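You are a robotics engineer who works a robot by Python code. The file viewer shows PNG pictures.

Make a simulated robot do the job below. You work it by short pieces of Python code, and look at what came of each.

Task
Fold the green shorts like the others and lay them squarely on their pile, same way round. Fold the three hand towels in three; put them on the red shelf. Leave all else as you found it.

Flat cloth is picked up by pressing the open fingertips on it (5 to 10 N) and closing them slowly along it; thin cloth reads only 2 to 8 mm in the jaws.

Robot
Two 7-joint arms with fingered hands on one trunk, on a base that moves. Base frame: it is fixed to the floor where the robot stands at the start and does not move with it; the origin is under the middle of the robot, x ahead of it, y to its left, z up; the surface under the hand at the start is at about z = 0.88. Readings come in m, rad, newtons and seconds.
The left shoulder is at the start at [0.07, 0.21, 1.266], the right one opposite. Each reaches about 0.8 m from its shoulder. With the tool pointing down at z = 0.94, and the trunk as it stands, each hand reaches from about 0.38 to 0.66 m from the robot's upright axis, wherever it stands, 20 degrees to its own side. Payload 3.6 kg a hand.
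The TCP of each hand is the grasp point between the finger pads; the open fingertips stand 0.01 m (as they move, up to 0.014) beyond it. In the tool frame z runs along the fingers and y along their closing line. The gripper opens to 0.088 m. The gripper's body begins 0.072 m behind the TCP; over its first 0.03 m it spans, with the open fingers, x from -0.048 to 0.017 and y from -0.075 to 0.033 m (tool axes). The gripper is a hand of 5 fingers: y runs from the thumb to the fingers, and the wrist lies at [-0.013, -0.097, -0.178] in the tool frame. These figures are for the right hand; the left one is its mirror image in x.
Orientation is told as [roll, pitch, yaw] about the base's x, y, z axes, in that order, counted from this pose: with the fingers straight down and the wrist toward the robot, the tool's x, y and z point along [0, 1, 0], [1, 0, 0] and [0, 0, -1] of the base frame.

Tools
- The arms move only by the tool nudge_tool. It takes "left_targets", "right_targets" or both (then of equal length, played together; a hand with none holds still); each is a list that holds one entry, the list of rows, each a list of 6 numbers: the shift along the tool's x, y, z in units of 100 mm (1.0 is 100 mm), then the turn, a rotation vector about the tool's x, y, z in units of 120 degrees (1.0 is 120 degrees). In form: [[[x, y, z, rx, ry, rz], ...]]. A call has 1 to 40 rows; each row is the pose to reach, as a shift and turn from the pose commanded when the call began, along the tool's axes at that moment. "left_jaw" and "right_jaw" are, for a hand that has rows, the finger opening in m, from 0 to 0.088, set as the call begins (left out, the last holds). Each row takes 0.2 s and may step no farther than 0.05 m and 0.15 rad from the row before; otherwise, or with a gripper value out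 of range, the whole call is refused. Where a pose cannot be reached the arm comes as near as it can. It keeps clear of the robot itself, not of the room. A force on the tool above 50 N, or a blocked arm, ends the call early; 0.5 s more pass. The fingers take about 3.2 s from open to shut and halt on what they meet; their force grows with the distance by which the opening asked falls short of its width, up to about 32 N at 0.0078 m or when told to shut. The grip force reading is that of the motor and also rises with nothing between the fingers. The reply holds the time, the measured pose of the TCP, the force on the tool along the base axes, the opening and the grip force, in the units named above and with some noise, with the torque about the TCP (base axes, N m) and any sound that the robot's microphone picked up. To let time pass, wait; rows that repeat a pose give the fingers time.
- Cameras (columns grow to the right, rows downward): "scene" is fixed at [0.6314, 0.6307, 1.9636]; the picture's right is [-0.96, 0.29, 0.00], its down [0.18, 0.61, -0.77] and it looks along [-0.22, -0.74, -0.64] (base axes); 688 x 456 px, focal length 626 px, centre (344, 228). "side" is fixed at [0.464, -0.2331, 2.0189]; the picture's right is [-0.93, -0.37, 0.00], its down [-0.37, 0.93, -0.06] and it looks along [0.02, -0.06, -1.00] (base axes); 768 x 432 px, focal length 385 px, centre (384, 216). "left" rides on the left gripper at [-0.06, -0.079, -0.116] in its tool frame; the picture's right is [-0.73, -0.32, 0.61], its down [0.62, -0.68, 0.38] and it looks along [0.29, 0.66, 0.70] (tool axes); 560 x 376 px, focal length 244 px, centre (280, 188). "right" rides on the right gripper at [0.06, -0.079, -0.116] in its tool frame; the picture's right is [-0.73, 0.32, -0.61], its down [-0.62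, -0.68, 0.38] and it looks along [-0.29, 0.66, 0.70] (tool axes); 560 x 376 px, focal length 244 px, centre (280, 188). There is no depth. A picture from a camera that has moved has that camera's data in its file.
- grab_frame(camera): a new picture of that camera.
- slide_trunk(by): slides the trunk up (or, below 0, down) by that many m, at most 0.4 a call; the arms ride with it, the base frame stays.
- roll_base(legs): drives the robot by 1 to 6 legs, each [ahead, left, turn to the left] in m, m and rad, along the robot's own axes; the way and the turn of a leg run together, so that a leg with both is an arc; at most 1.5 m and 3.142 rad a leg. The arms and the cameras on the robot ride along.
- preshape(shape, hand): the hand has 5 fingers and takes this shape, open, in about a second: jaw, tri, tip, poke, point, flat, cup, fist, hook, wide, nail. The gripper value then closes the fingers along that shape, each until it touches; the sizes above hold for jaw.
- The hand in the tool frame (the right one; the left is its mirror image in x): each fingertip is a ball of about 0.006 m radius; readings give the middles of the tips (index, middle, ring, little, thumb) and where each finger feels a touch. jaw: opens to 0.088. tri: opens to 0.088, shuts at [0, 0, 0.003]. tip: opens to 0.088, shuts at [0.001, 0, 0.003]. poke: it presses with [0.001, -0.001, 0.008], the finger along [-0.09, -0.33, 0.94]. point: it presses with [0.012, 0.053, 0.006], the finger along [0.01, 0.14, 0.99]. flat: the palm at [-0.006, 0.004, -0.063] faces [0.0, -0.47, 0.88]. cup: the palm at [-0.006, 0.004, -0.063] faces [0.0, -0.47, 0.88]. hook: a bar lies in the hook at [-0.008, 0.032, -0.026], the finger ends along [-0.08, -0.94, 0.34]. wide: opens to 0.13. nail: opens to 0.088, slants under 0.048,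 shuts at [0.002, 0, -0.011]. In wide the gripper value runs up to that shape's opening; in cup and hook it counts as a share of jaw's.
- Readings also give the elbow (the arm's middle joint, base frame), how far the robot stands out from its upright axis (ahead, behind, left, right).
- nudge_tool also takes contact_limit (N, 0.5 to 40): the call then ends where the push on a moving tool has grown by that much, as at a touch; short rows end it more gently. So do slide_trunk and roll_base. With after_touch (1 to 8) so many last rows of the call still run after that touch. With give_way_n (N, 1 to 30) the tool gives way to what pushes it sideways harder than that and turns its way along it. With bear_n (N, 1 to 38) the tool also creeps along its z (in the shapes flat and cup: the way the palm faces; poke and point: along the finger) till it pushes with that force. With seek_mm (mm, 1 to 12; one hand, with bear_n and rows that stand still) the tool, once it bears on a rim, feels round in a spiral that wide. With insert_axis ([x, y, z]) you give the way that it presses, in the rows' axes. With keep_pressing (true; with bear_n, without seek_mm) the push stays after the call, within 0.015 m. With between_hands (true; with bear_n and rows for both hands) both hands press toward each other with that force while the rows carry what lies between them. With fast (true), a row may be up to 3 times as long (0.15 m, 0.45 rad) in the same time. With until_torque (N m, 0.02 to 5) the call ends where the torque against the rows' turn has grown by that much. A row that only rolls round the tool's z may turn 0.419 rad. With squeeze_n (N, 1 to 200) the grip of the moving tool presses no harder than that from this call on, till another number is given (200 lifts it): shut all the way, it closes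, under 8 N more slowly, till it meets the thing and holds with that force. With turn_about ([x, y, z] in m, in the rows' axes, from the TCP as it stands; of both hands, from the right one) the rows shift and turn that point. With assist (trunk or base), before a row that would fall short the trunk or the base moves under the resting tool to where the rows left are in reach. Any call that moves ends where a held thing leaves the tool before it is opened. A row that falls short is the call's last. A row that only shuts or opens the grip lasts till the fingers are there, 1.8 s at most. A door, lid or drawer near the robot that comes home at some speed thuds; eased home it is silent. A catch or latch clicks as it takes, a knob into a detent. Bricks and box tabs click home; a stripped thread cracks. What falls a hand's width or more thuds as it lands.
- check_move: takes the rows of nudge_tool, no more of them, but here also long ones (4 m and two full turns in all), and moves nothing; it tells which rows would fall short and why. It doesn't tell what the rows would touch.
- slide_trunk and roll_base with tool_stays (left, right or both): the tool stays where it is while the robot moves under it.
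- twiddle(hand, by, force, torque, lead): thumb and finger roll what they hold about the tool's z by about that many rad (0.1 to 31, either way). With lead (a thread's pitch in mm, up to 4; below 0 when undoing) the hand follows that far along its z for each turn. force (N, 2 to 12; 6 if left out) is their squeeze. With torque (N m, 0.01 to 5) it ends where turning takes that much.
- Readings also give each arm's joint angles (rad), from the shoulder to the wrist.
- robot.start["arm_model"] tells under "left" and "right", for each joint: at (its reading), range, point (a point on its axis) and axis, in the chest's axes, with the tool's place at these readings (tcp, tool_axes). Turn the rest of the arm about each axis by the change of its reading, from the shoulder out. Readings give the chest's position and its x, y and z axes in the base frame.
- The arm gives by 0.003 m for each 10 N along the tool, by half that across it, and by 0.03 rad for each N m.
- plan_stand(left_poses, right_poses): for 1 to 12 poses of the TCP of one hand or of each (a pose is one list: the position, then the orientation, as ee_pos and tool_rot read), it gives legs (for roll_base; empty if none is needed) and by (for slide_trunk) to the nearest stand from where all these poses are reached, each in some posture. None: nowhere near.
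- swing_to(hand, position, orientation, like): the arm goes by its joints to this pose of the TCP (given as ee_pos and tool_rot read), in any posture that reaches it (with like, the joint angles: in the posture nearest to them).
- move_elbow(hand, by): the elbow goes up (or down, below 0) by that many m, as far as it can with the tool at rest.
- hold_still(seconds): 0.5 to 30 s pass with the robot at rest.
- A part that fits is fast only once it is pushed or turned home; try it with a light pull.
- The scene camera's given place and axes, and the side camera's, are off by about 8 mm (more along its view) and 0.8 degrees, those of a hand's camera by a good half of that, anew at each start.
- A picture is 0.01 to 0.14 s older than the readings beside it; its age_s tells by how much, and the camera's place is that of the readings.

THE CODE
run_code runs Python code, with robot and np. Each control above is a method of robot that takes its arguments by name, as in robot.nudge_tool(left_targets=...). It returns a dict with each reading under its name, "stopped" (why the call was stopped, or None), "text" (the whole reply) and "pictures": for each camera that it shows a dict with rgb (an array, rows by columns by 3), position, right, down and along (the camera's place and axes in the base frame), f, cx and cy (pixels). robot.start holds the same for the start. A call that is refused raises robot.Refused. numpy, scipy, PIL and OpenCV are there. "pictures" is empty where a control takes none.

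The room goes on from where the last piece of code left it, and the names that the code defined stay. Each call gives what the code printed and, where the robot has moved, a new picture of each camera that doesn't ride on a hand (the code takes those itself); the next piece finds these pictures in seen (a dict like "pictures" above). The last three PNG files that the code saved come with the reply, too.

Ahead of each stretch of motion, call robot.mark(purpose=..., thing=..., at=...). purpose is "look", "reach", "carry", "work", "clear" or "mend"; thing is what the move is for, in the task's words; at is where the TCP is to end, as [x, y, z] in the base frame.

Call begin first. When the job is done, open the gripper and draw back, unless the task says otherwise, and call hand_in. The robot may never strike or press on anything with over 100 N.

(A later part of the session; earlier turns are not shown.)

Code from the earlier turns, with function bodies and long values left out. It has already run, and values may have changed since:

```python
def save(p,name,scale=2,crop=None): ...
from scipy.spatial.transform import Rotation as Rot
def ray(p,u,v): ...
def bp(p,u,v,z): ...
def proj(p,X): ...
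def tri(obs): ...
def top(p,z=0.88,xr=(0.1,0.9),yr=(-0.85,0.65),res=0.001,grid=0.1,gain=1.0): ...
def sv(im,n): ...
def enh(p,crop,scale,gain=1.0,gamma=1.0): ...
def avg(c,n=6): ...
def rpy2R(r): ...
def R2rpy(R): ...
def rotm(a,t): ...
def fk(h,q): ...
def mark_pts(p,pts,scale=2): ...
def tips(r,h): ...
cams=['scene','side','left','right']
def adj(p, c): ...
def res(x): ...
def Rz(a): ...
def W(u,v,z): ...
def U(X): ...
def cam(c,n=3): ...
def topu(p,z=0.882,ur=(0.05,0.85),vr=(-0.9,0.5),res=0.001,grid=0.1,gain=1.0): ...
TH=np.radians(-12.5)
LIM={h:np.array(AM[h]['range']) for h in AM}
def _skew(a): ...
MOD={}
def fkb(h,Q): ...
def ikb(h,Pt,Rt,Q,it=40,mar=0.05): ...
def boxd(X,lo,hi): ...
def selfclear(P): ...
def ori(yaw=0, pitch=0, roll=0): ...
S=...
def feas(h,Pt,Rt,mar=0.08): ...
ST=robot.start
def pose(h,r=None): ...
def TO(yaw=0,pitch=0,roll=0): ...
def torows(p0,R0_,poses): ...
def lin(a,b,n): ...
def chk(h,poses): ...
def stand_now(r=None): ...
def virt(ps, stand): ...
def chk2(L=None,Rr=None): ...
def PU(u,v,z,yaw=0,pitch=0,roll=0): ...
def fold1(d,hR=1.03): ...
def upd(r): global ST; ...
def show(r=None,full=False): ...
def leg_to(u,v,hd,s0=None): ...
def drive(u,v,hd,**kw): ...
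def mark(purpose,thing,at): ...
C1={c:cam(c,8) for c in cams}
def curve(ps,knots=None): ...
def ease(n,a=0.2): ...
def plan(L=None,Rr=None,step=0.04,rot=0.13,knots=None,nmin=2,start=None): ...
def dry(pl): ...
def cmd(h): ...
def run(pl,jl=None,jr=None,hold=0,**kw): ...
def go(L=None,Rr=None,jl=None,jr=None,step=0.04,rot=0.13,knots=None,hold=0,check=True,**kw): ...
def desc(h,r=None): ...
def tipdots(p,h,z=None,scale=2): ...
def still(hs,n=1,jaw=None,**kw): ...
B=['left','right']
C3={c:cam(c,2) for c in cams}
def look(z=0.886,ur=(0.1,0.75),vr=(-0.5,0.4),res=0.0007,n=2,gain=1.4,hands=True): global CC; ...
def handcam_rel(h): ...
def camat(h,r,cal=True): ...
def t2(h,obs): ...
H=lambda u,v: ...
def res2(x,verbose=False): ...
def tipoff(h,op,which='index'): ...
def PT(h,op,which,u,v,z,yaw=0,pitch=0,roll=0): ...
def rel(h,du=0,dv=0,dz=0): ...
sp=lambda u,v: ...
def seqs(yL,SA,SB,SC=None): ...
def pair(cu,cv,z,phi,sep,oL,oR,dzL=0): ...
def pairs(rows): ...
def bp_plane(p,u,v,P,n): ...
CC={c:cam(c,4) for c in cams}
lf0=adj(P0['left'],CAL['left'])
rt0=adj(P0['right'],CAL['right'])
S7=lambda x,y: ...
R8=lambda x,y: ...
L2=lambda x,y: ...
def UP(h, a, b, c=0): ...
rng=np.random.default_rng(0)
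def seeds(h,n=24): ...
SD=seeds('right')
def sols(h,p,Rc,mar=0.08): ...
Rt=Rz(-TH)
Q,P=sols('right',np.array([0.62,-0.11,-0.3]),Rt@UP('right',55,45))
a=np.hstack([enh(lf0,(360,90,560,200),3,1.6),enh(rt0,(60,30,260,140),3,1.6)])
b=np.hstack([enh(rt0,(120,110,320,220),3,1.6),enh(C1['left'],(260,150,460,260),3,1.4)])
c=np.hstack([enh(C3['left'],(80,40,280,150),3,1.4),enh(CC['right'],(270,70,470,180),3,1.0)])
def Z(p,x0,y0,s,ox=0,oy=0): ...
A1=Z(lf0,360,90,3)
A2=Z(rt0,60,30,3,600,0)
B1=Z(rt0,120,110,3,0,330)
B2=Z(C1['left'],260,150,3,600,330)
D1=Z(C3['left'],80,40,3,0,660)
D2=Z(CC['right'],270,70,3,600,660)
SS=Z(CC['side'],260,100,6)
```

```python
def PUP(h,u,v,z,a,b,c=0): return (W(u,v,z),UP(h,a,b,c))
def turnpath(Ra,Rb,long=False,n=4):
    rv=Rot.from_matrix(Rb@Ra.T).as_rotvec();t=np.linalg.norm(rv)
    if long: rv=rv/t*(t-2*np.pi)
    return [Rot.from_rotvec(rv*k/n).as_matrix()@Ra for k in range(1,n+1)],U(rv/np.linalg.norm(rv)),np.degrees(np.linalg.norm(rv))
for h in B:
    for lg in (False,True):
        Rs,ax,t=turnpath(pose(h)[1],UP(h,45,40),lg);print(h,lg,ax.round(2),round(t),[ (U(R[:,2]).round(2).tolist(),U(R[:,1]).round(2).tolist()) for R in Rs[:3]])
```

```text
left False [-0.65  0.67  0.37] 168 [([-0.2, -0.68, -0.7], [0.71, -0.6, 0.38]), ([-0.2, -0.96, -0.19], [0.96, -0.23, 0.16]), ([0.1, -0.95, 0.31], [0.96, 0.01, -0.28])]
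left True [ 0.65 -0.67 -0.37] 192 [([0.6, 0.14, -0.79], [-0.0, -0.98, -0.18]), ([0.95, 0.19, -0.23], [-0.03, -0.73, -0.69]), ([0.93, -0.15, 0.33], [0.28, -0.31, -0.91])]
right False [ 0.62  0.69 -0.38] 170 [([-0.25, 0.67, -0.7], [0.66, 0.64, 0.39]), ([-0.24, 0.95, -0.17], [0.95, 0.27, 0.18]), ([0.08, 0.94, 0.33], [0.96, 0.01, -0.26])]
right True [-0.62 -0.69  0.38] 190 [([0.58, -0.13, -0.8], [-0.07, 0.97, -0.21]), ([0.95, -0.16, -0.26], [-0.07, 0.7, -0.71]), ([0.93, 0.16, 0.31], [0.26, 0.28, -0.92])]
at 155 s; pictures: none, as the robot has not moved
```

```python
vL,vR=-0.016,-0.226
def frame(h,z,y):
    s=np.array([1,1 if h=='right' else -1,1]);z=np.array(z,float)*s;y=np.array(y,float)*s
    z/=np.linalg.norm(z);y-=z*(y@z);y/=np.linalg.norm(y);return Rz(TH)@np.array([np.cross(y,z),y,z]).T
stand1=[-0.024,(vL+vR)/2,0,1.389]
def way1(h,v):
    return [(W(0.48,v,1.07),frame(h,(0.35,0.7,-0.5),(0.9,-0.35,0.1))),PUP(h,0.565,v,1.035,45,40),PUP(h,0.61,v,1.05,45,40),PUP(h,0.637,v,1.077,45,40)]
Lw,Rw=virt(way1('left',vL),stand1),virt(way1('right',vR),stand1)
pl=plan(Lw,Rw);print(dry(pl))
# continue: pull and lay (virtual)
st2=[-0.26,stand1[1],0,1.389]
L2_=Lw+virt([PUP('left',0.45,vL,1.12,70,40)],stand1)+virt([PUP('left',0.16,vL,0.95,125,40)],st2)+virt([PU(0.32,vL,0.95,-10,0),PU(0.32,vL,0.89,-10,0)],st2)
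R2_=Rw+virt([PUP('right',0.45,vR,1.12,70,40)],stand1)+virt([PUP('right',0.16,vR,0.95,125,40)],st2)+virt([PU(0.32,vR,0.95,10,0),PU(0.32,vR,0.89,10,0)],st2)
print(chk2(L2_,R2_))
```

```text
32 rows: every row is in reach
right hand would fall short: row 5, 7, 8 (row 5: the arm is stretched; short by 0.151 m and 4.73 rad; another posture of the arm reaches the last pose; with assist the robot looks for a place from which the rows are in reach)
at 155 s; pictures: scene, side
```

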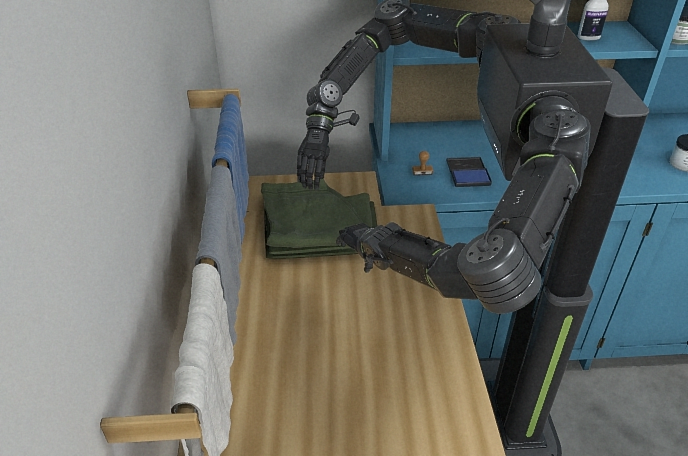

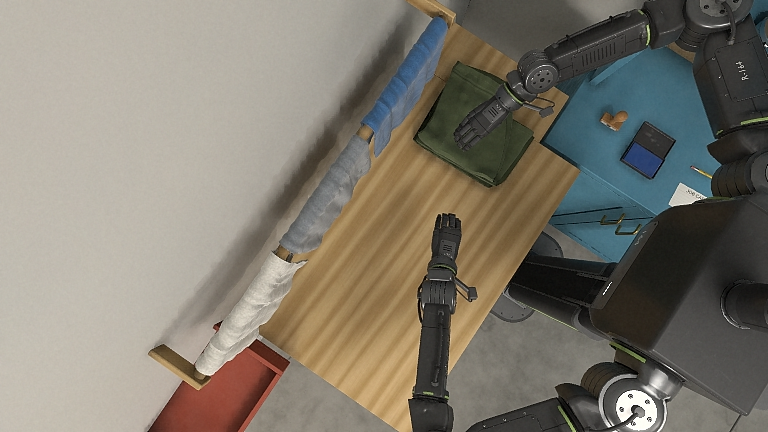

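```python
def torows(p0,R0_,poses):
    out=[];prev=np.zeros(3)
    for p,R in poses:
        rv=Rot.from_matrix(R0_.T@R).as_rotvec();t=np.linalg.norm(rv)
        if t>1e-6:
            alt=rv/t*(t-2*np.pi)
            if np.linalg.norm(alt-prev)<np.linalg.norm(rv-prev): rv=alt
        prev=rv;out.append(list(np.r_[R0_.T@(p-p0)/0.1,rv/np.radians(120)].round(5)))
    return out
print(chk2(L2_,R2_))
pl=plan(L2_,R2_);print(dry(pl))
```

```text
every row is in reach
110 rows: every row is in reach
at 155 s; pictures: scene, side
```

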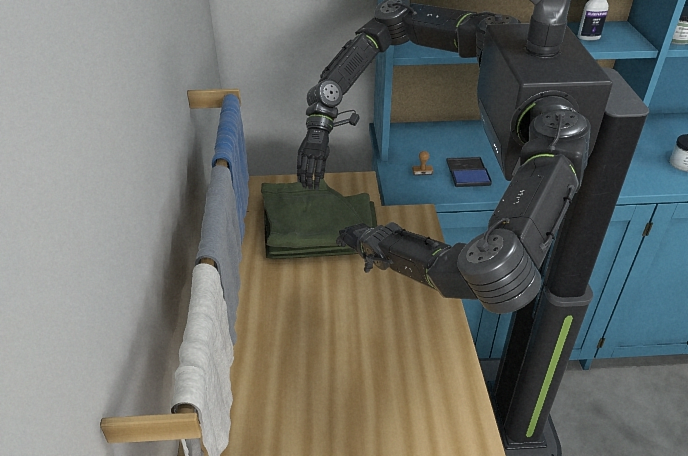

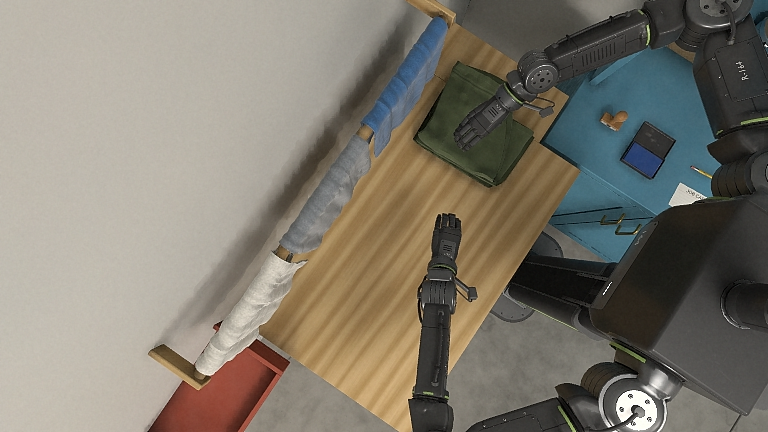

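```python
mark('reach','grey hand towel',(0.637,-0.12,1.077))
drive(-0.024,(vL+vR)/2,0)
go(way1('left',vL)[:2],way1('right',vR)[:2],jl=0.06,jr=0.06,step=0.045,rot=0.145)
show()
CC={c:cam(c,3) for c in cams}
sv(enh(CC['left'],(0,0,560,376),2,1.3),'a.png');sv(enh(CC['right'],(0,0,560,376),2,1.0),'b.png')
```

```text
t 163.3 stopped: None stand [-0.026 -0.124  0.01   1.389]
  L uvz=[0.5645, -0.0185, 1.0352] ypr=[0.1, -45.2, -139.9] F=[-0.8, 3.1, -2.5] open=0.0611 grip=0.2 q=[0.53, 0.58, -1.21, 1.25, 1.16, 0.53, 2.37] elb=[0.19, 0.23, 1.16]
  R uvz=[0.565, -0.2276, 1.0349] ypr=[-0.2, -44.9, 139.9] F=[-4.6, -2.7, -6.4] open=0.0595 grip=0.0 q=[0.58, 0.59, -1.3, 1.25, 1.26, 0.58, 2.32] elb=[0.2, -0.48, 1.17]
   > left joints allow a turn about the tool's z of: [1.047, -0.349]
   > right joints allow a turn about the tool's z of: [0.349, -1.047]
at 163 s; pictures: scene, side, a.png, b.png
```

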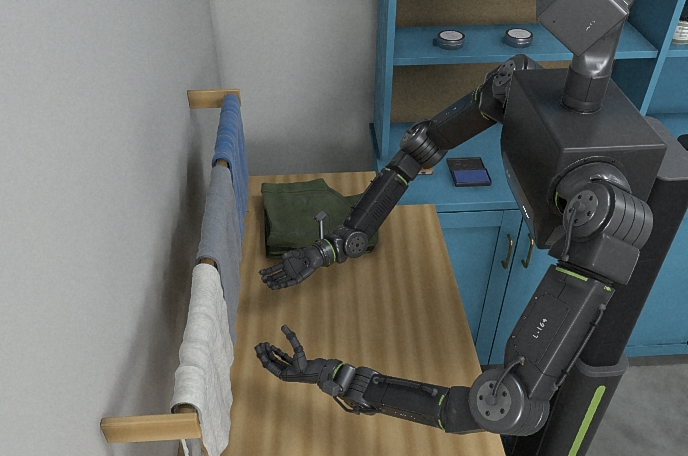

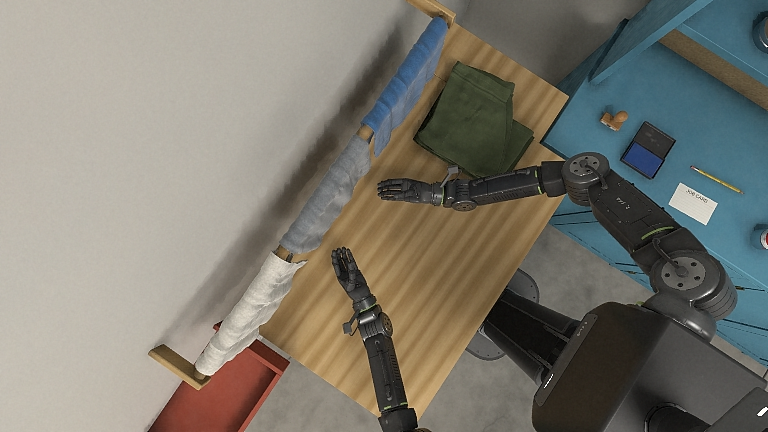

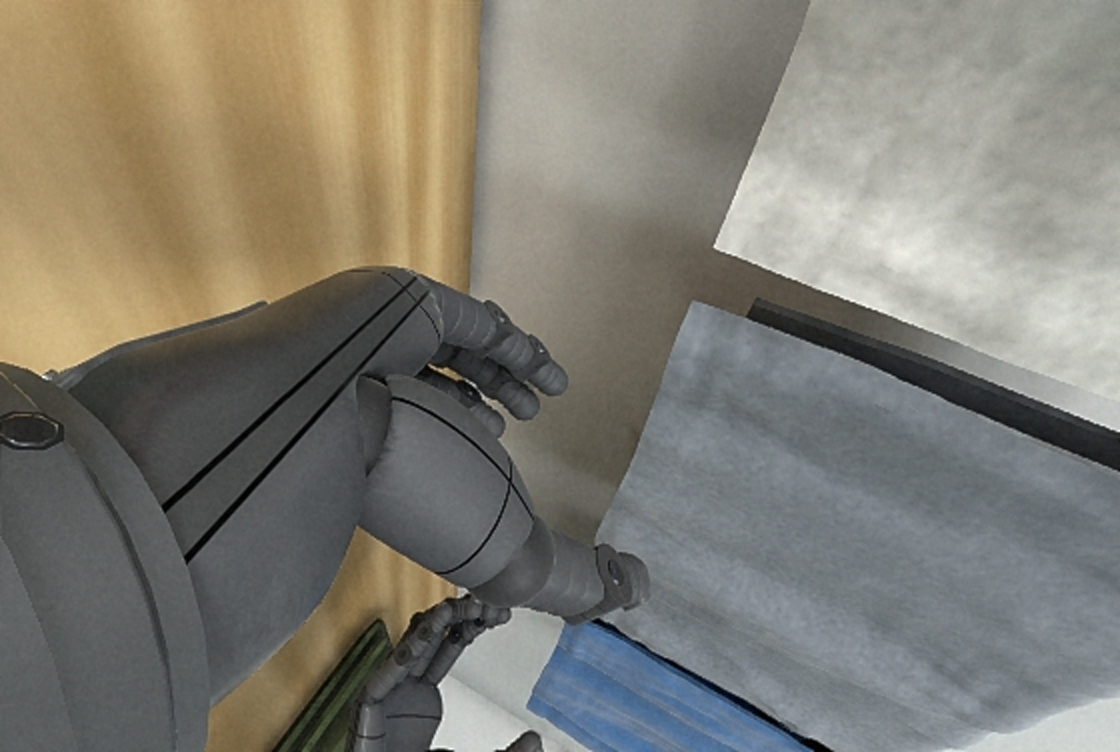

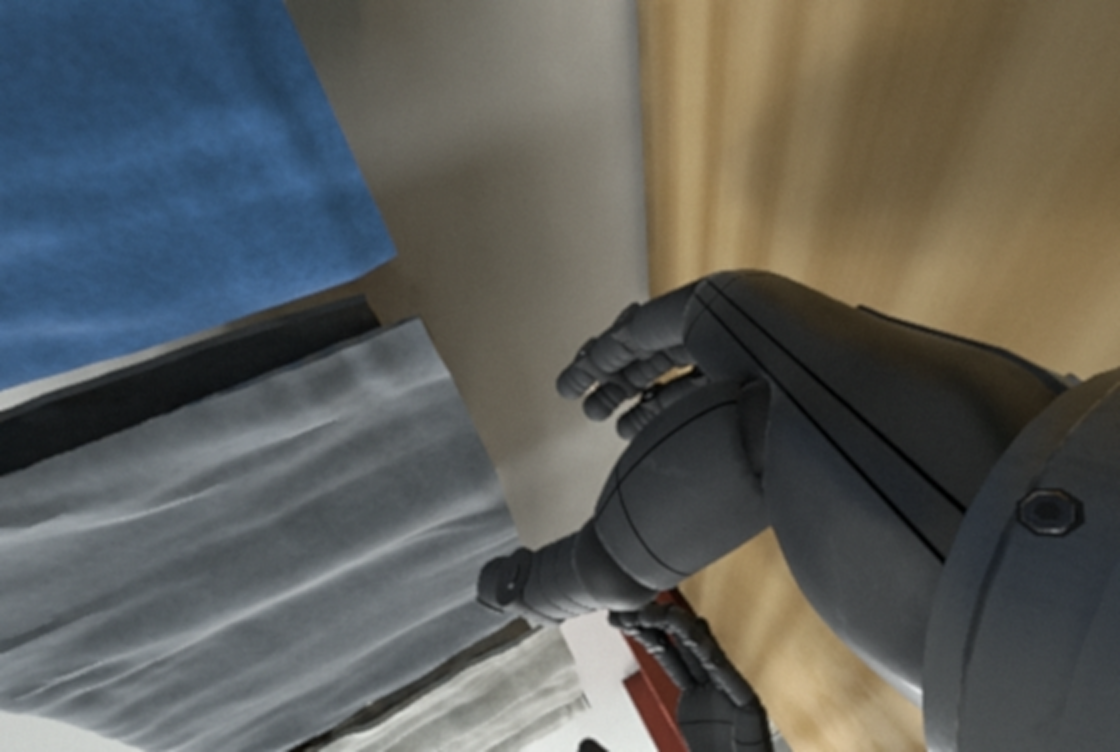

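```python
l2=Z(CC['left'],0,0,2);r2=Z(CC['right'],0,0,2);G1=dict(CC)
for n,o in [('grey front R',[B1(233,558),B2(926,542),D1(318,874),SS(668,392),r2(421,317)]),('grey back R',[B1(277,527),B2(893,505),r2(364,295)]),('grey front L',[A1(166,257),A2(724,148),D2(724,798),l2(692,301)]),
            ('blue front L',[B1(265,588),B2(953,515),D1(358,824),SS(698,347),r2(398,257)]),('white front R',[A1(130,290),A2(686,108),D2(720,773),SS(290,963),l2(714,247)])]:
    X,e=tri(o);print(n,U(X).round(3),np.round(e,4))
for uu in (0.66,0.67,0.68): print('grey back L',U(bp_plane(*l2(757,297),W(uu,0,0),W(1,0,0))).round(3))
print('blue front R', [U(bp_plane(*l2(526,705),W(uu,0,0),W(1,0,0))).round(3) for uu in (0.63,0.64)])
print(U(tips(ST,'right')).round(3))
```

```text
grey front R [ 0.638 -0.253  1.052] [0.0029 0.0012 0.0008 0.0033 0.0012]
grey back R [ 0.666 -0.253  1.069] [0.0004 0.0004 0.0007]
grey front L [0.642 0.008 1.045] [0.0054 0.0039 0.0024 0.0021]
blue front L [ 0.64  -0.278  1.052] [0.0009 0.0024 0.0001 0.0008 0.0025]
white front R [0.636 0.032 1.048] [0.0018 0.0011 0.0023 0.0013 0.001 ]
grey back L [0.66  0.009 1.068]
grey back L [0.67  0.004 1.069]
grey back L [ 6.80e-01 -1.00e-03  1.07e+00]
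blue front R [array([ 0.63 , -0.498,  1.047]), array([ 0.64 , -0.536,  1.047])]
[[ 0.593 -0.229  1.014]
 [ 0.588 -0.219  1.007]
 [ 0.58  -0.211  0.999]
 [ 0.569 -0.207  0.986]
 [ 0.541 -0.226  1.062]]
at 163 s; pictures: none, as the robot has not moved
```

```python
vL,vR=-0.017,-0.228
mark('reach','grey hand towel',(0.637,-0.12,1.076))
go([PUP('left',0.61,vL,1.046,45,40),PUP('left',0.637,vL,1.074,45,40)],[PUP('right',0.61,vR,1.05,45,40),PUP('right',0.638,vR,1.077,45,40)],jl=0.055,jr=0.055,step=0.025)
still(B,1,jaw=0.0)
show()
CC={c:cam(c,2) for c in cams}
sv(enh(CC['left'],(0,0,560,376),2,1.3),'a.png');sv(enh(CC['right'],(0,0,560,376),2,1.1),'b.png')
```

```text
t 167.7 stopped: None stand [-0.026 -0.124  0.01   1.389]
  L uvz=[0.6376, -0.0172, 1.0738] ypr=[0.0, -45.1, -140.0] F=[-1.4, 2.9, -3.3] open=0.0 grip=31.8 q=[0.73, 0.5, -1.27, 1.07, 1.09, 0.46, 2.56] elb=[0.24, 0.21, 1.18]
  R uvz=[0.6385, -0.2285, 1.0771] ypr=[-0.1, -44.9, 140.0] F=[-5.1, -2.5, -6.4] open=0.0 grip=32.3 q=[0.76, 0.52, -1.33, 1.09, 1.2, 0.49, 2.5] elb=[0.25, -0.46, 1.19]
   > left_mean force: [-0.39, 3.19, -3.12]
   > right_mean force: [-5.19, -1.49, -6.54]
   > left joints allow a turn about the tool's z of: [0.873, -0.175]
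   > right joints allow a turn about the tool's z of: [0.175, -0.873]
at 168 s; pictures: scene, side, a.png, b.png
```

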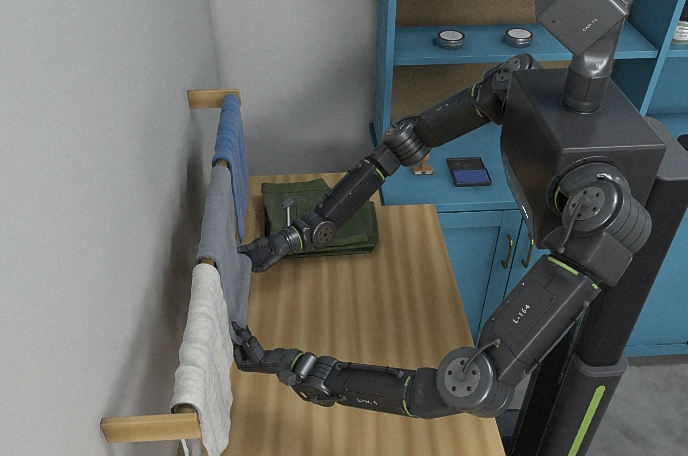

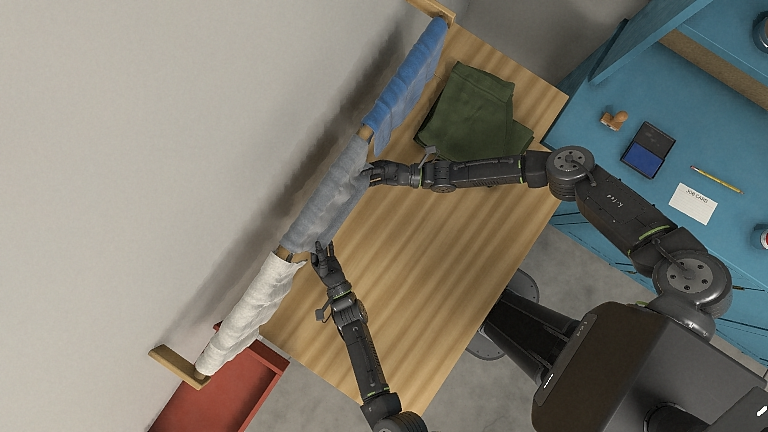

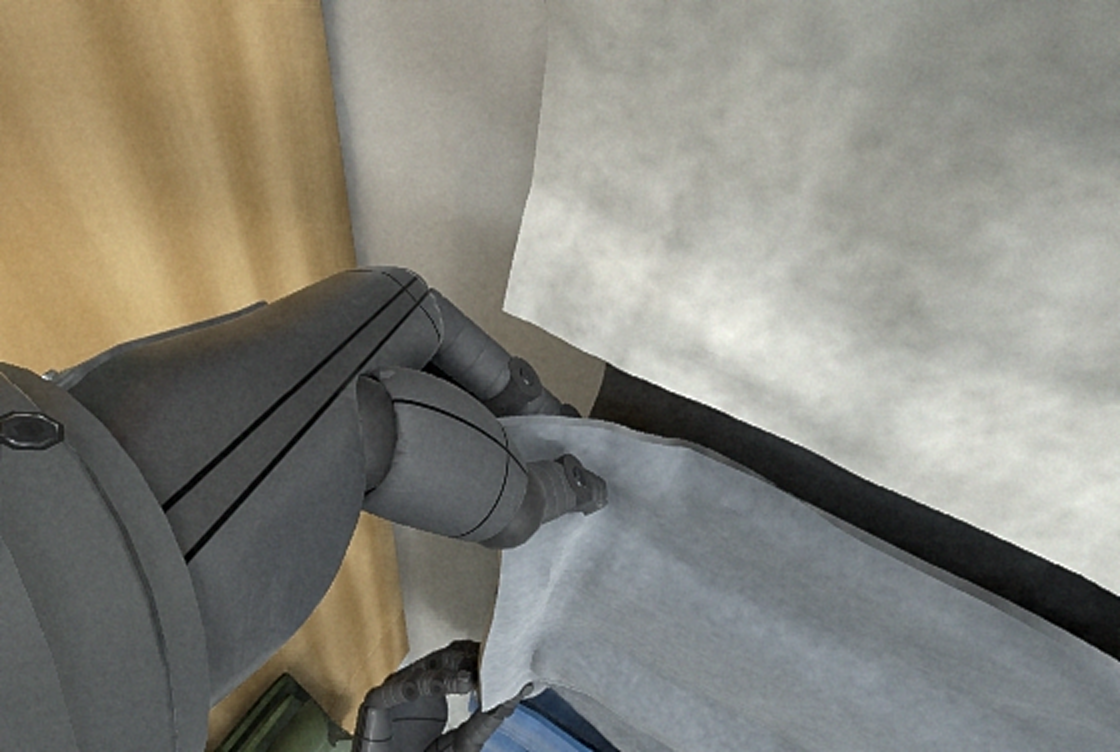

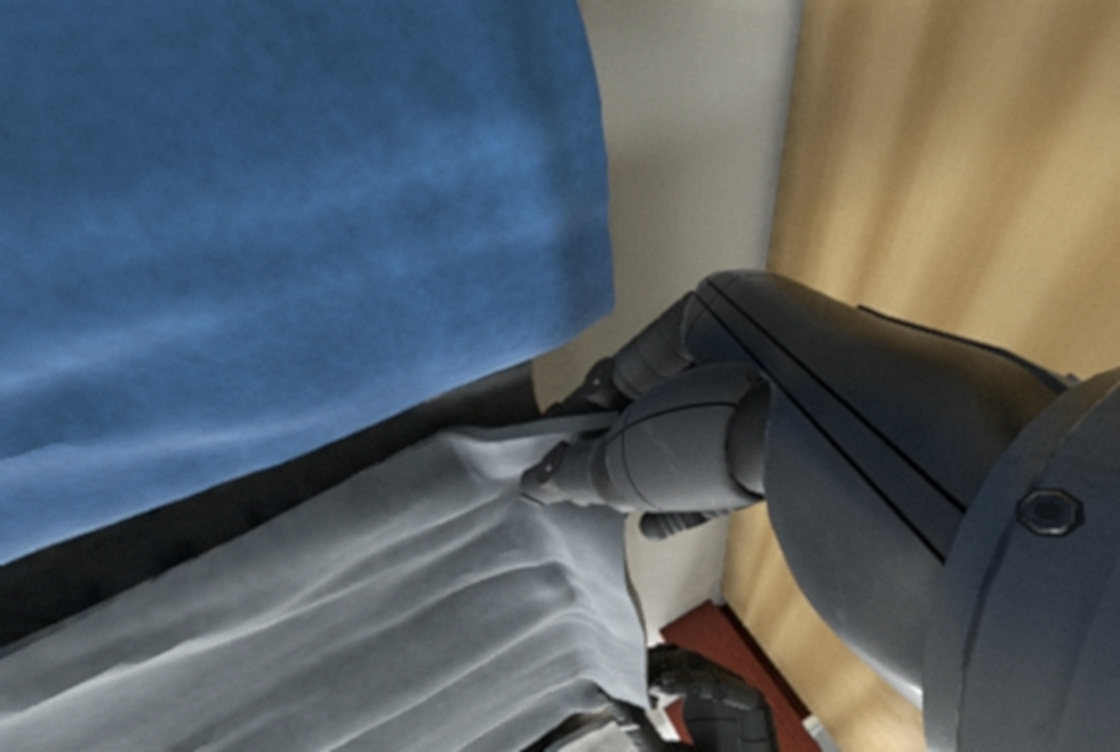

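```python
mark('carry','grey hand towel',(0.18,-0.122,0.935))
st2=[-0.22,-0.124,0,1.389]
lay=lambda h,v:[PUP(h,0.30,v,1.02,90,40),PUP(h,0.18,v,0.935,125,40)]
print(dry(plan(virt(lay('left',vL),st2),virt(lay('right',vR),st2))))
drive(-0.22,-0.124,0)
show()
CC={c:cam(c,2) for c in cams}
sv(enh(CC['left'],(0,0,560,376),1.5,1.3),'a.png');sv(enh(CC['right'],(0,0,560,376),1.5,1.1),'b.png')
```

```text
13 rows: every row is in reach
t 170.8 stopped: None stand [-0.217 -0.126  0.124  1.389]
  L uvz=[0.4442, -0.0182, 1.0736] ypr=[0.0, -44.9, -140.0] F=[-0.9, 2.5, -3.3] open=0.0 grip=32.0 q=[0.73, 0.5, -1.27, 1.07, 1.09, 0.47, 2.56] elb=[0.05, 0.21, 1.18]
  R uvz=[0.4454, -0.2292, 1.077] ypr=[-0.1, -44.9, 140.0] F=[-4.3, -2.3, -6.4] open=0.0 grip=31.4 q=[0.76, 0.52, -1.33, 1.09, 1.2, 0.49, 2.5] elb=[0.05, -0.46, 1.19]
at 171 s; pictures: scene, side, a.png, b.png
```

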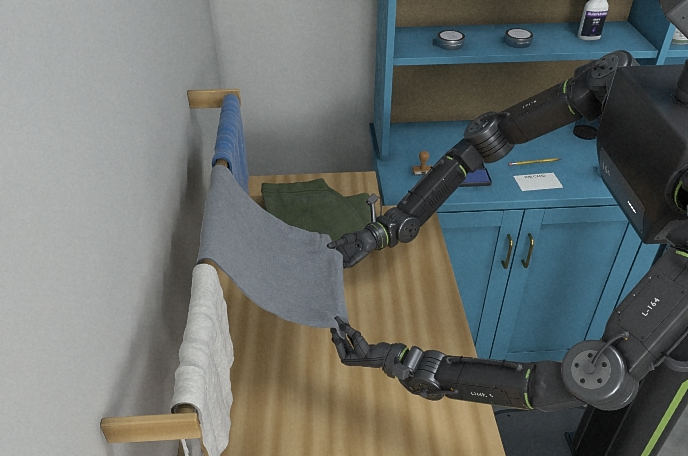

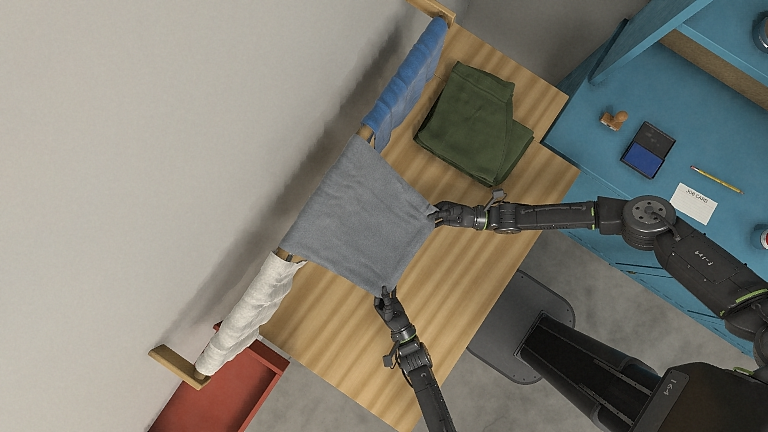

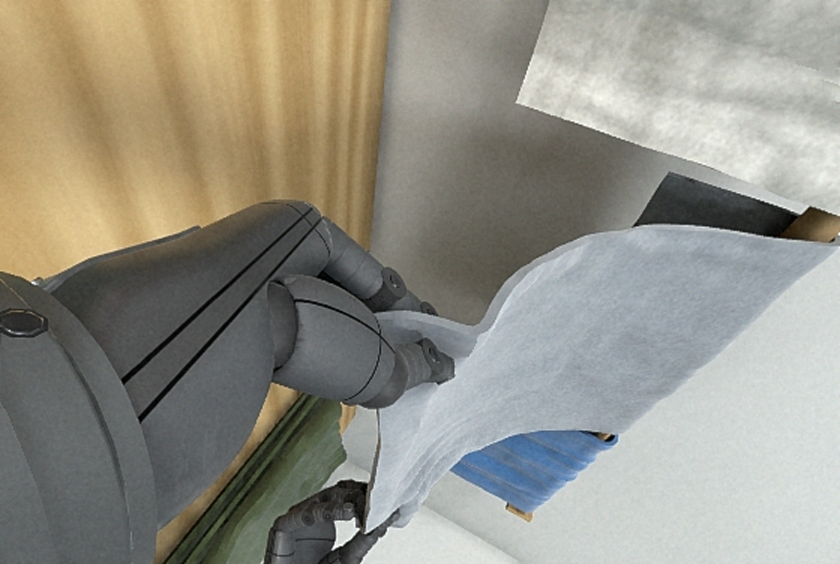

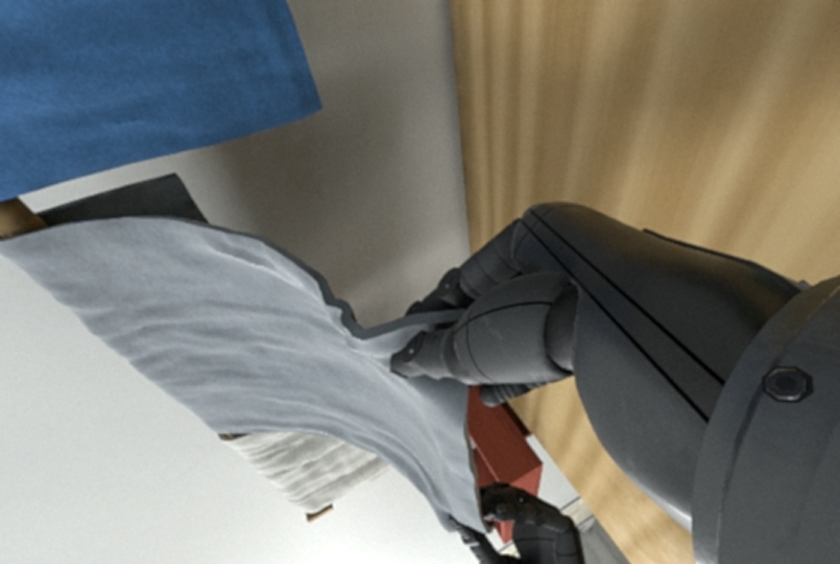

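```python
go(lay('left',vL),lay('right',vR),step=0.03,rot=0.12)
show()
look(z=0.884,ur=(0.08,0.75),vr=(-0.45,0.25),res=0.0008)
```

```text
t 174.6 stopped: None stand [-0.217 -0.126  0.124  1.389]
  L uvz=[0.1799, -0.0171, 0.9352] ypr=[-179.6, -55.2, 40.2] F=[0.2, 1.1, 0.2] open=0.0 grip=32.2 q=[-0.15, 0.33, -0.26, 1.91, 0.74, -1.33, 2.93] elb=[-0.16, 0.18, 1.1]
  R uvz=[0.1796, -0.228, 0.9351] ypr=[-179.7, -55.0, -39.7] F=[-0.3, -1.7, -1.4] open=0.0 grip=32.4 q=[-0.15, 0.3, -0.25, 1.92, 0.71, -1.35, 2.93] elb=[-0.16, -0.42, 1.09]
   > left joints allow a turn about the tool's z of: [2.094, -0.175]
   > right joints allow a turn about the tool's z of: [0.175, -2.094]
at 175 s; pictures: scene, side, a.png, b.png, c.png
```

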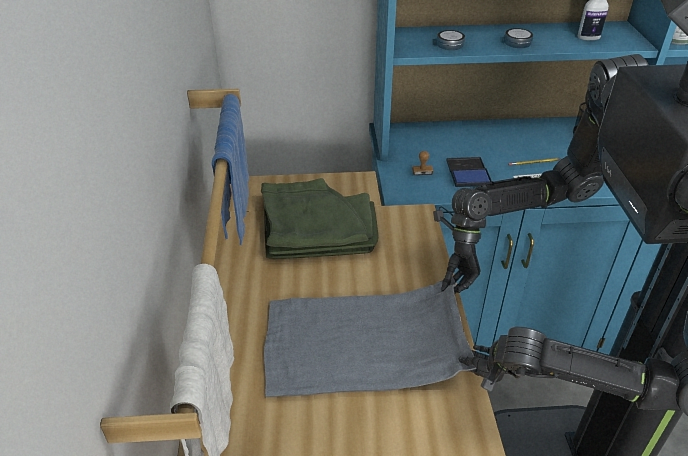

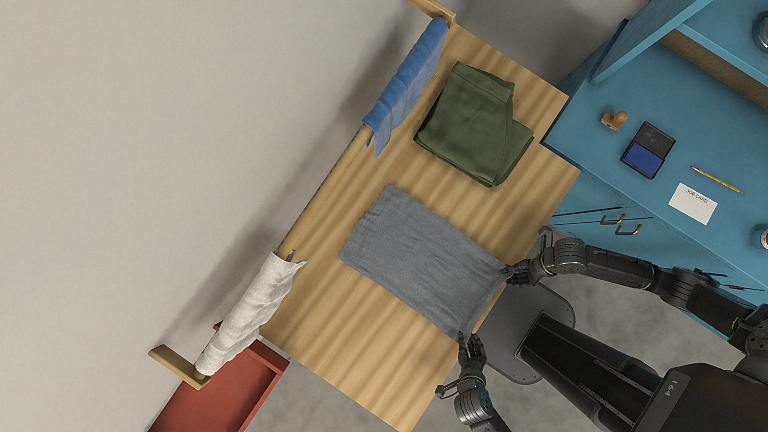

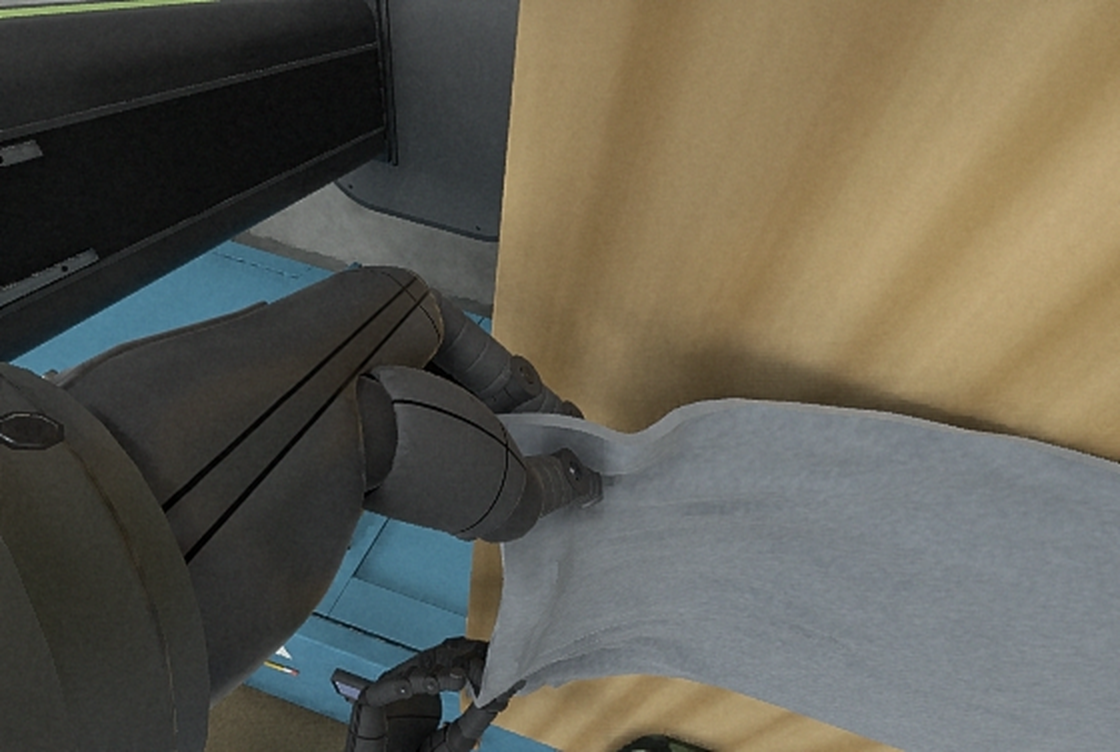

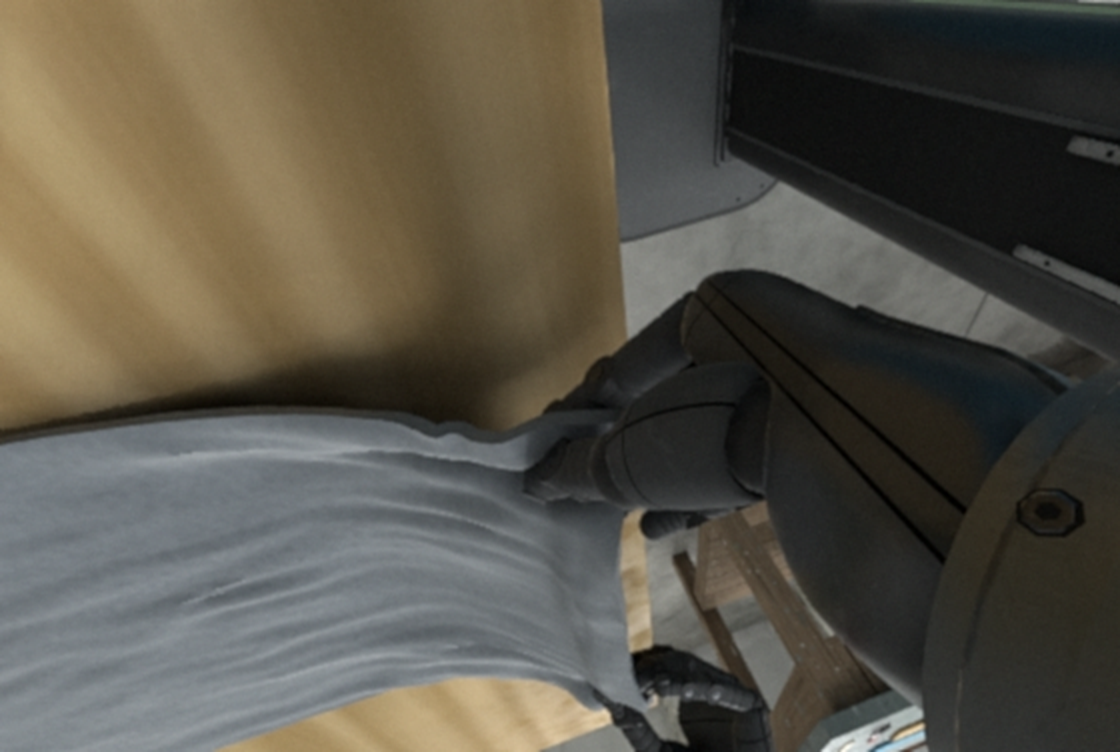

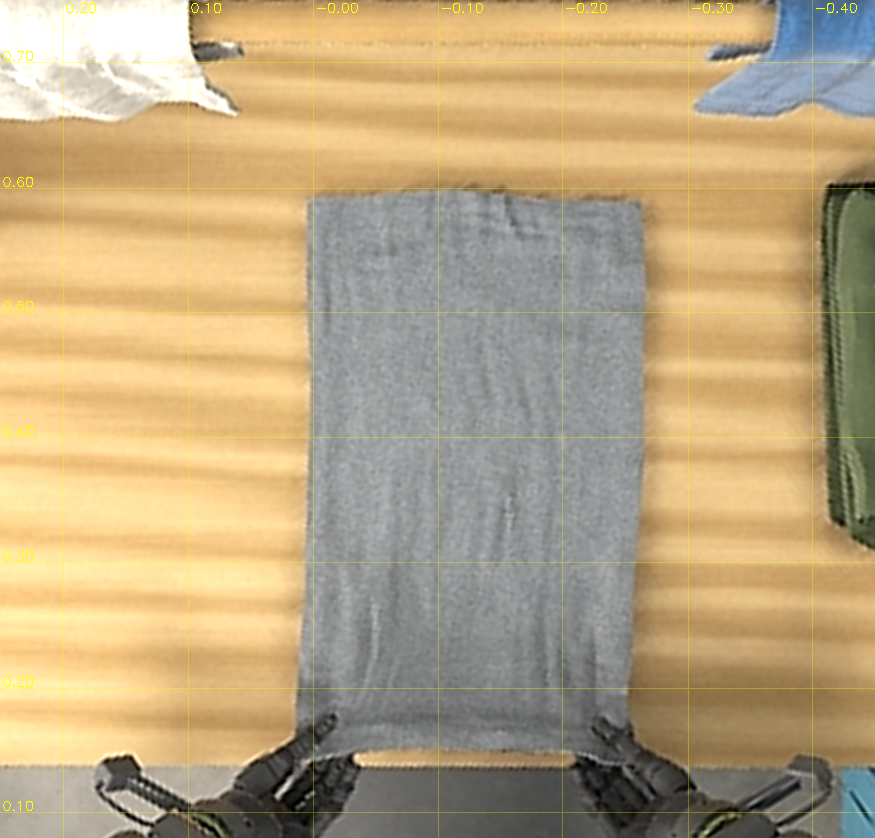

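```python
def turnover(h,v,u0,u1,z1=0.935):
    s=1 if h=='left' else -1
    Ra=UP(h,125,40);Rb=TO(0,0,0);Rs,_,_=turnpath(Ra,Rb,False,4)
    return [(W(u0-0.035,v+s*0.012,0.94),Ra),(W(u0-0.03,v+s*0.02,0.975),Rs[0]),(W(u0+0.01,v+s*0.02,0.99),Rs[1]),(W((u0+u1)/2+0.025,v+s*0.01,0.975),Rs[2]),(W(u1,v,z1),Rb)]
pvL,pvR=-0.020,-0.236
Lw,Rw=turnover('left',pvL,0.18,0.29),turnover('right',pvR,0.18,0.29)
print([ (U(R[:,2]).round(2).tolist(),U(R[:,1]).round(2).tolist()) for p,R in Rw])
pl=plan(Lw,Rw,step=0.04,rot=0.145);print(dry(pl))
```

```text
[([0.63, 0.64, -0.44], [-0.57, 0.0, -0.82]), ([0.3, 0.77, -0.56], [-0.23, -0.52, -0.83]), ([0.01, 0.65, -0.76], [0.32, -0.72, -0.62]), ([-0.11, 0.35, -0.93], [0.81, -0.52, -0.29]), ([0.0, 0.0, -1.0], [1.0, 0.0, 0.0])]
24 rows: every row is in reach
at 175 s; pictures: scene, side
```

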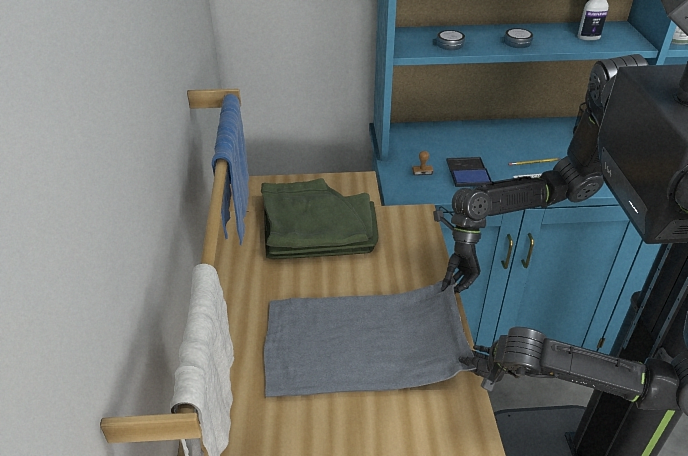

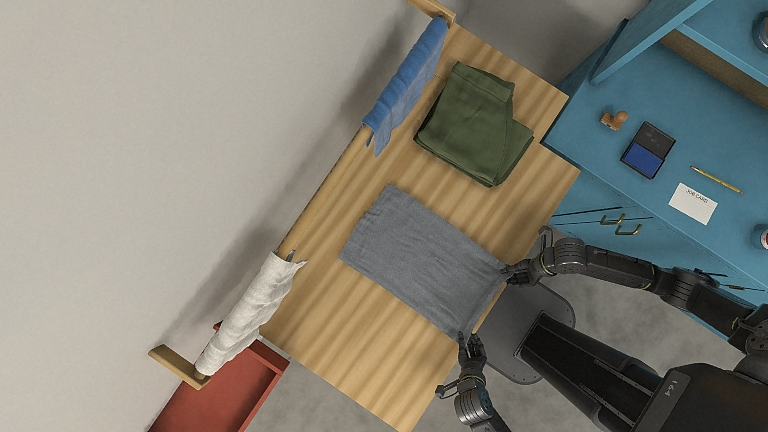

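```python
mark('clear','grey hand towel',(0.145,-0.125,0.94))
still(B,1,jaw=0.046)
mark('reach','grey hand towel',(0.29,-0.128,0.89))
go(Lw,Rw,step=0.04,rot=0.145,knots=[0,1.0,2.1,3.1,4.1,5.2])
show()
look(z=0.884,ur=(0.08,0.75),vr=(-0.45,0.25),res=0.0008)
```

```text
t 182.2 stopped: None stand [-0.217 -0.126  0.124  1.388]
  L uvz=[0.2897, -0.0211, 0.9347] ypr=[-0.3, -0.2, 0.1] F=[0.1, 0.4, 0.9] open=0.0454 grip=0.0 q=[1.02, 0.58, -1.75, 1.66, 0.32, -1.05, 1.56] elb=[0.08, 0.23, 1.24]
  R uvz=[0.2897, -0.2356, 0.935] ypr=[0.0, 0.2, 0.2] F=[-0.2, -0.0, 0.0] open=0.046 grip=0.1 q=[0.99, 0.61, -1.71, 1.68, 0.3, -1.05, 1.54] elb=[0.08, -0.49, 1.24]
   > left joints allow a turn about the tool's z of: [1.047, -1.92]
   > right joints allow a turn about the tool's z of: [2.094, -1.047]
at 182 s; pictures: scene, side, a.png, b.png, c.png
```

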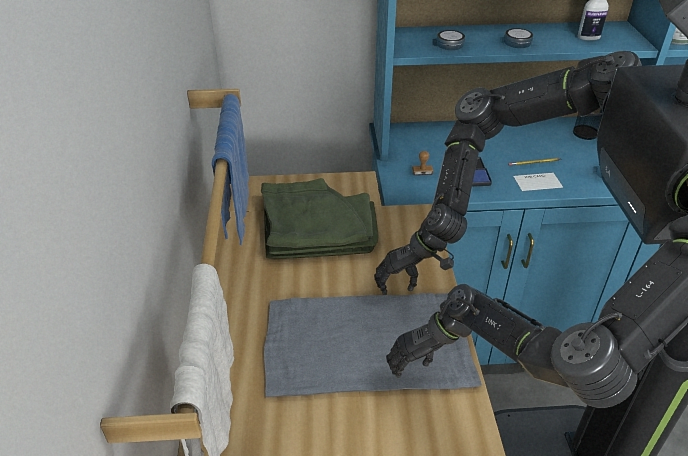

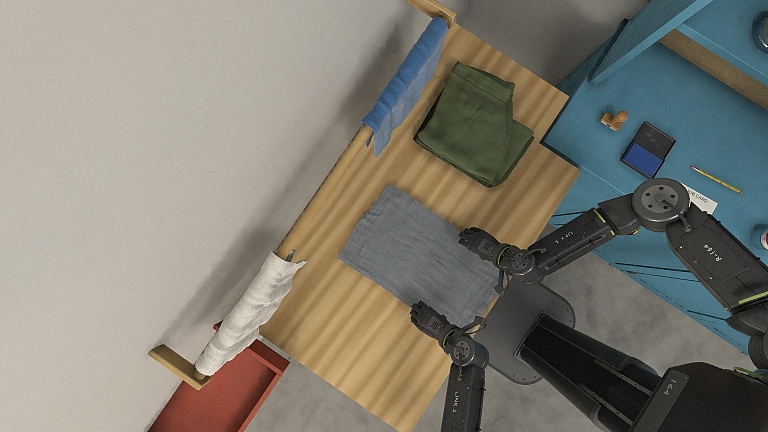

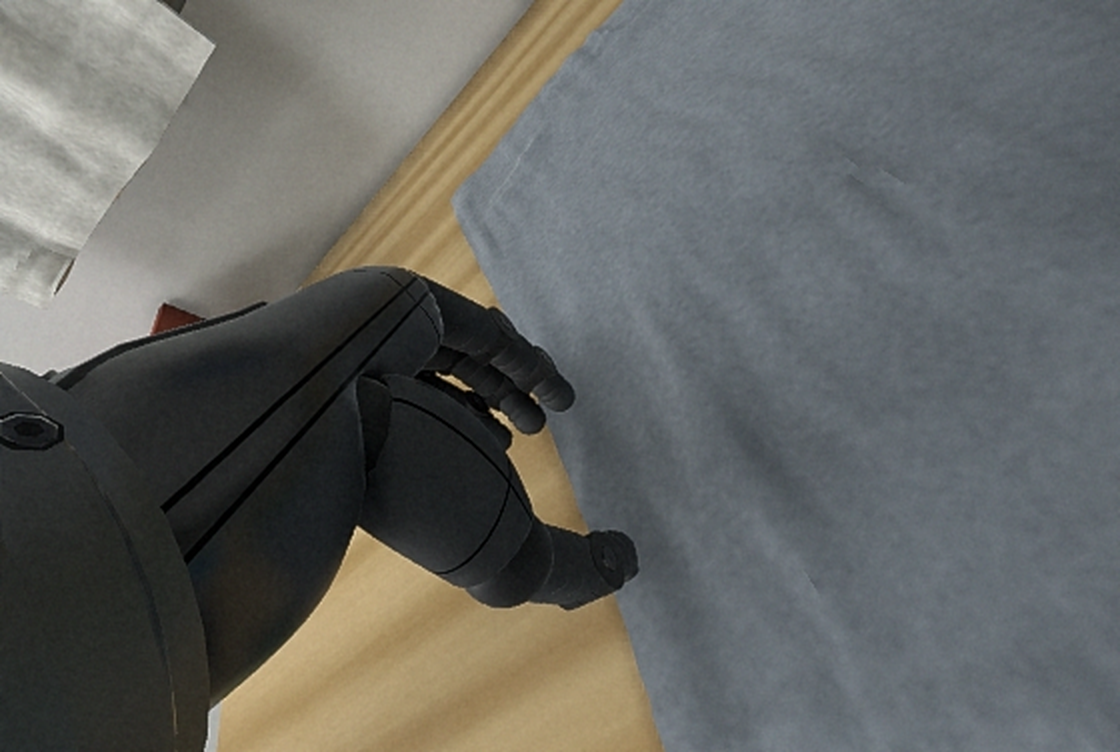

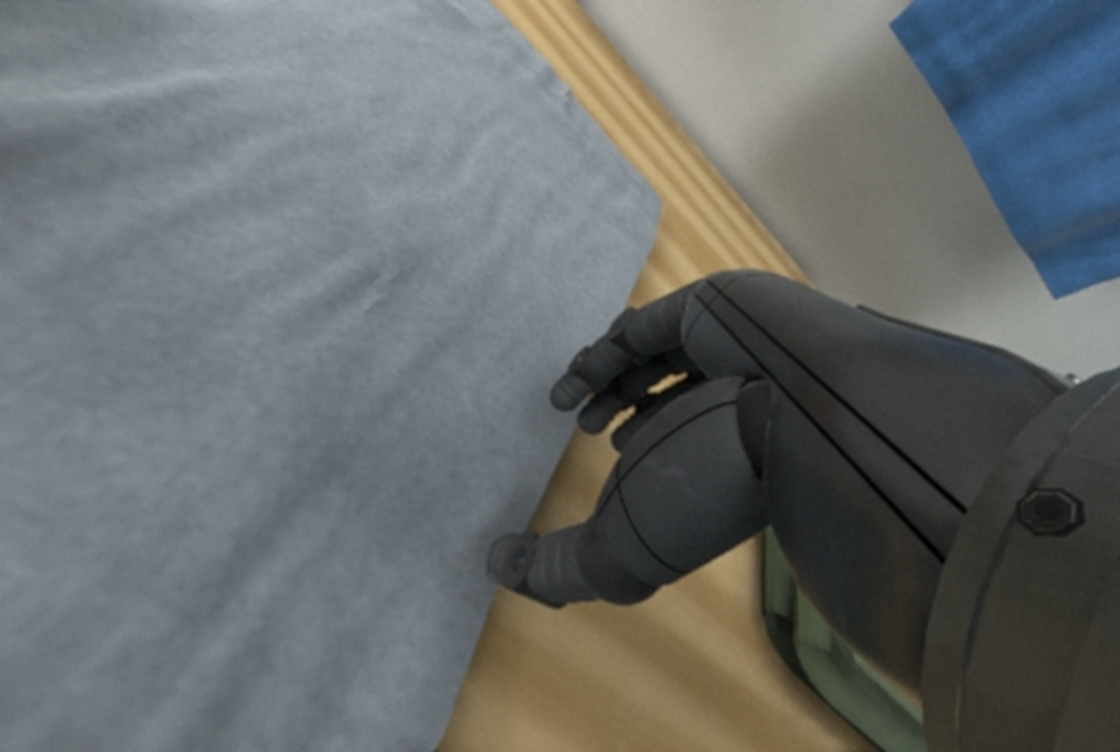

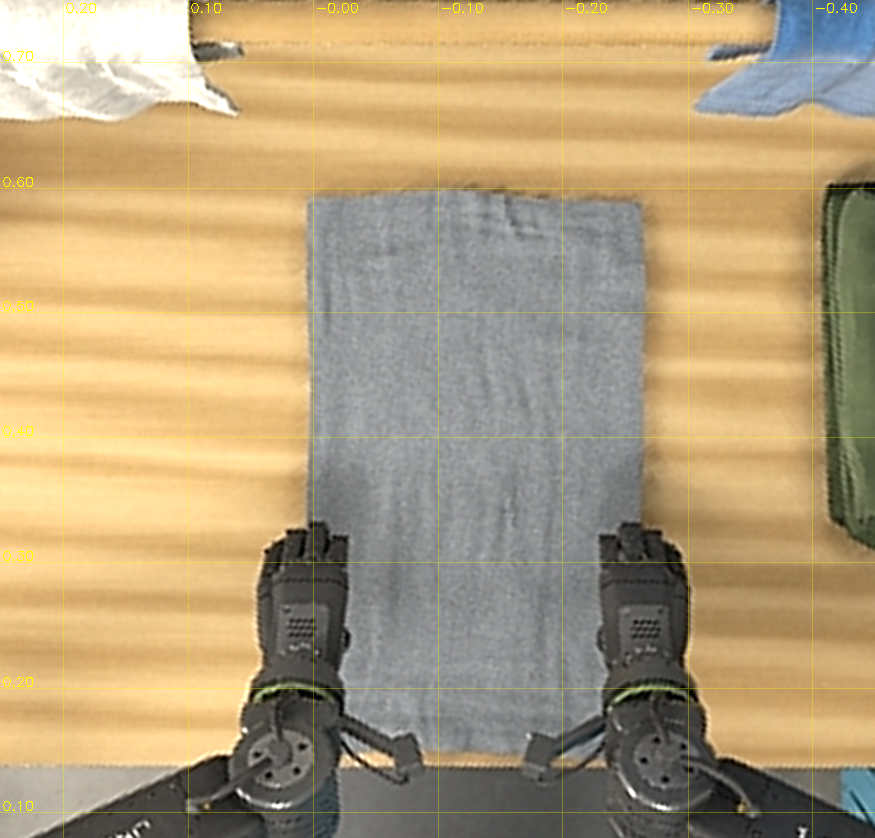

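```python
ims=[topu(CC[c],0.884,gain=1.3,ur=(0.1,0.65),vr=(-0.32,0.06),res=0.001,grid=0.05) for c in ['scene','side','left','right']]
sv(np.hstack(ims),'a.png')
```

```text
at 182 s; pictures: a.png
```

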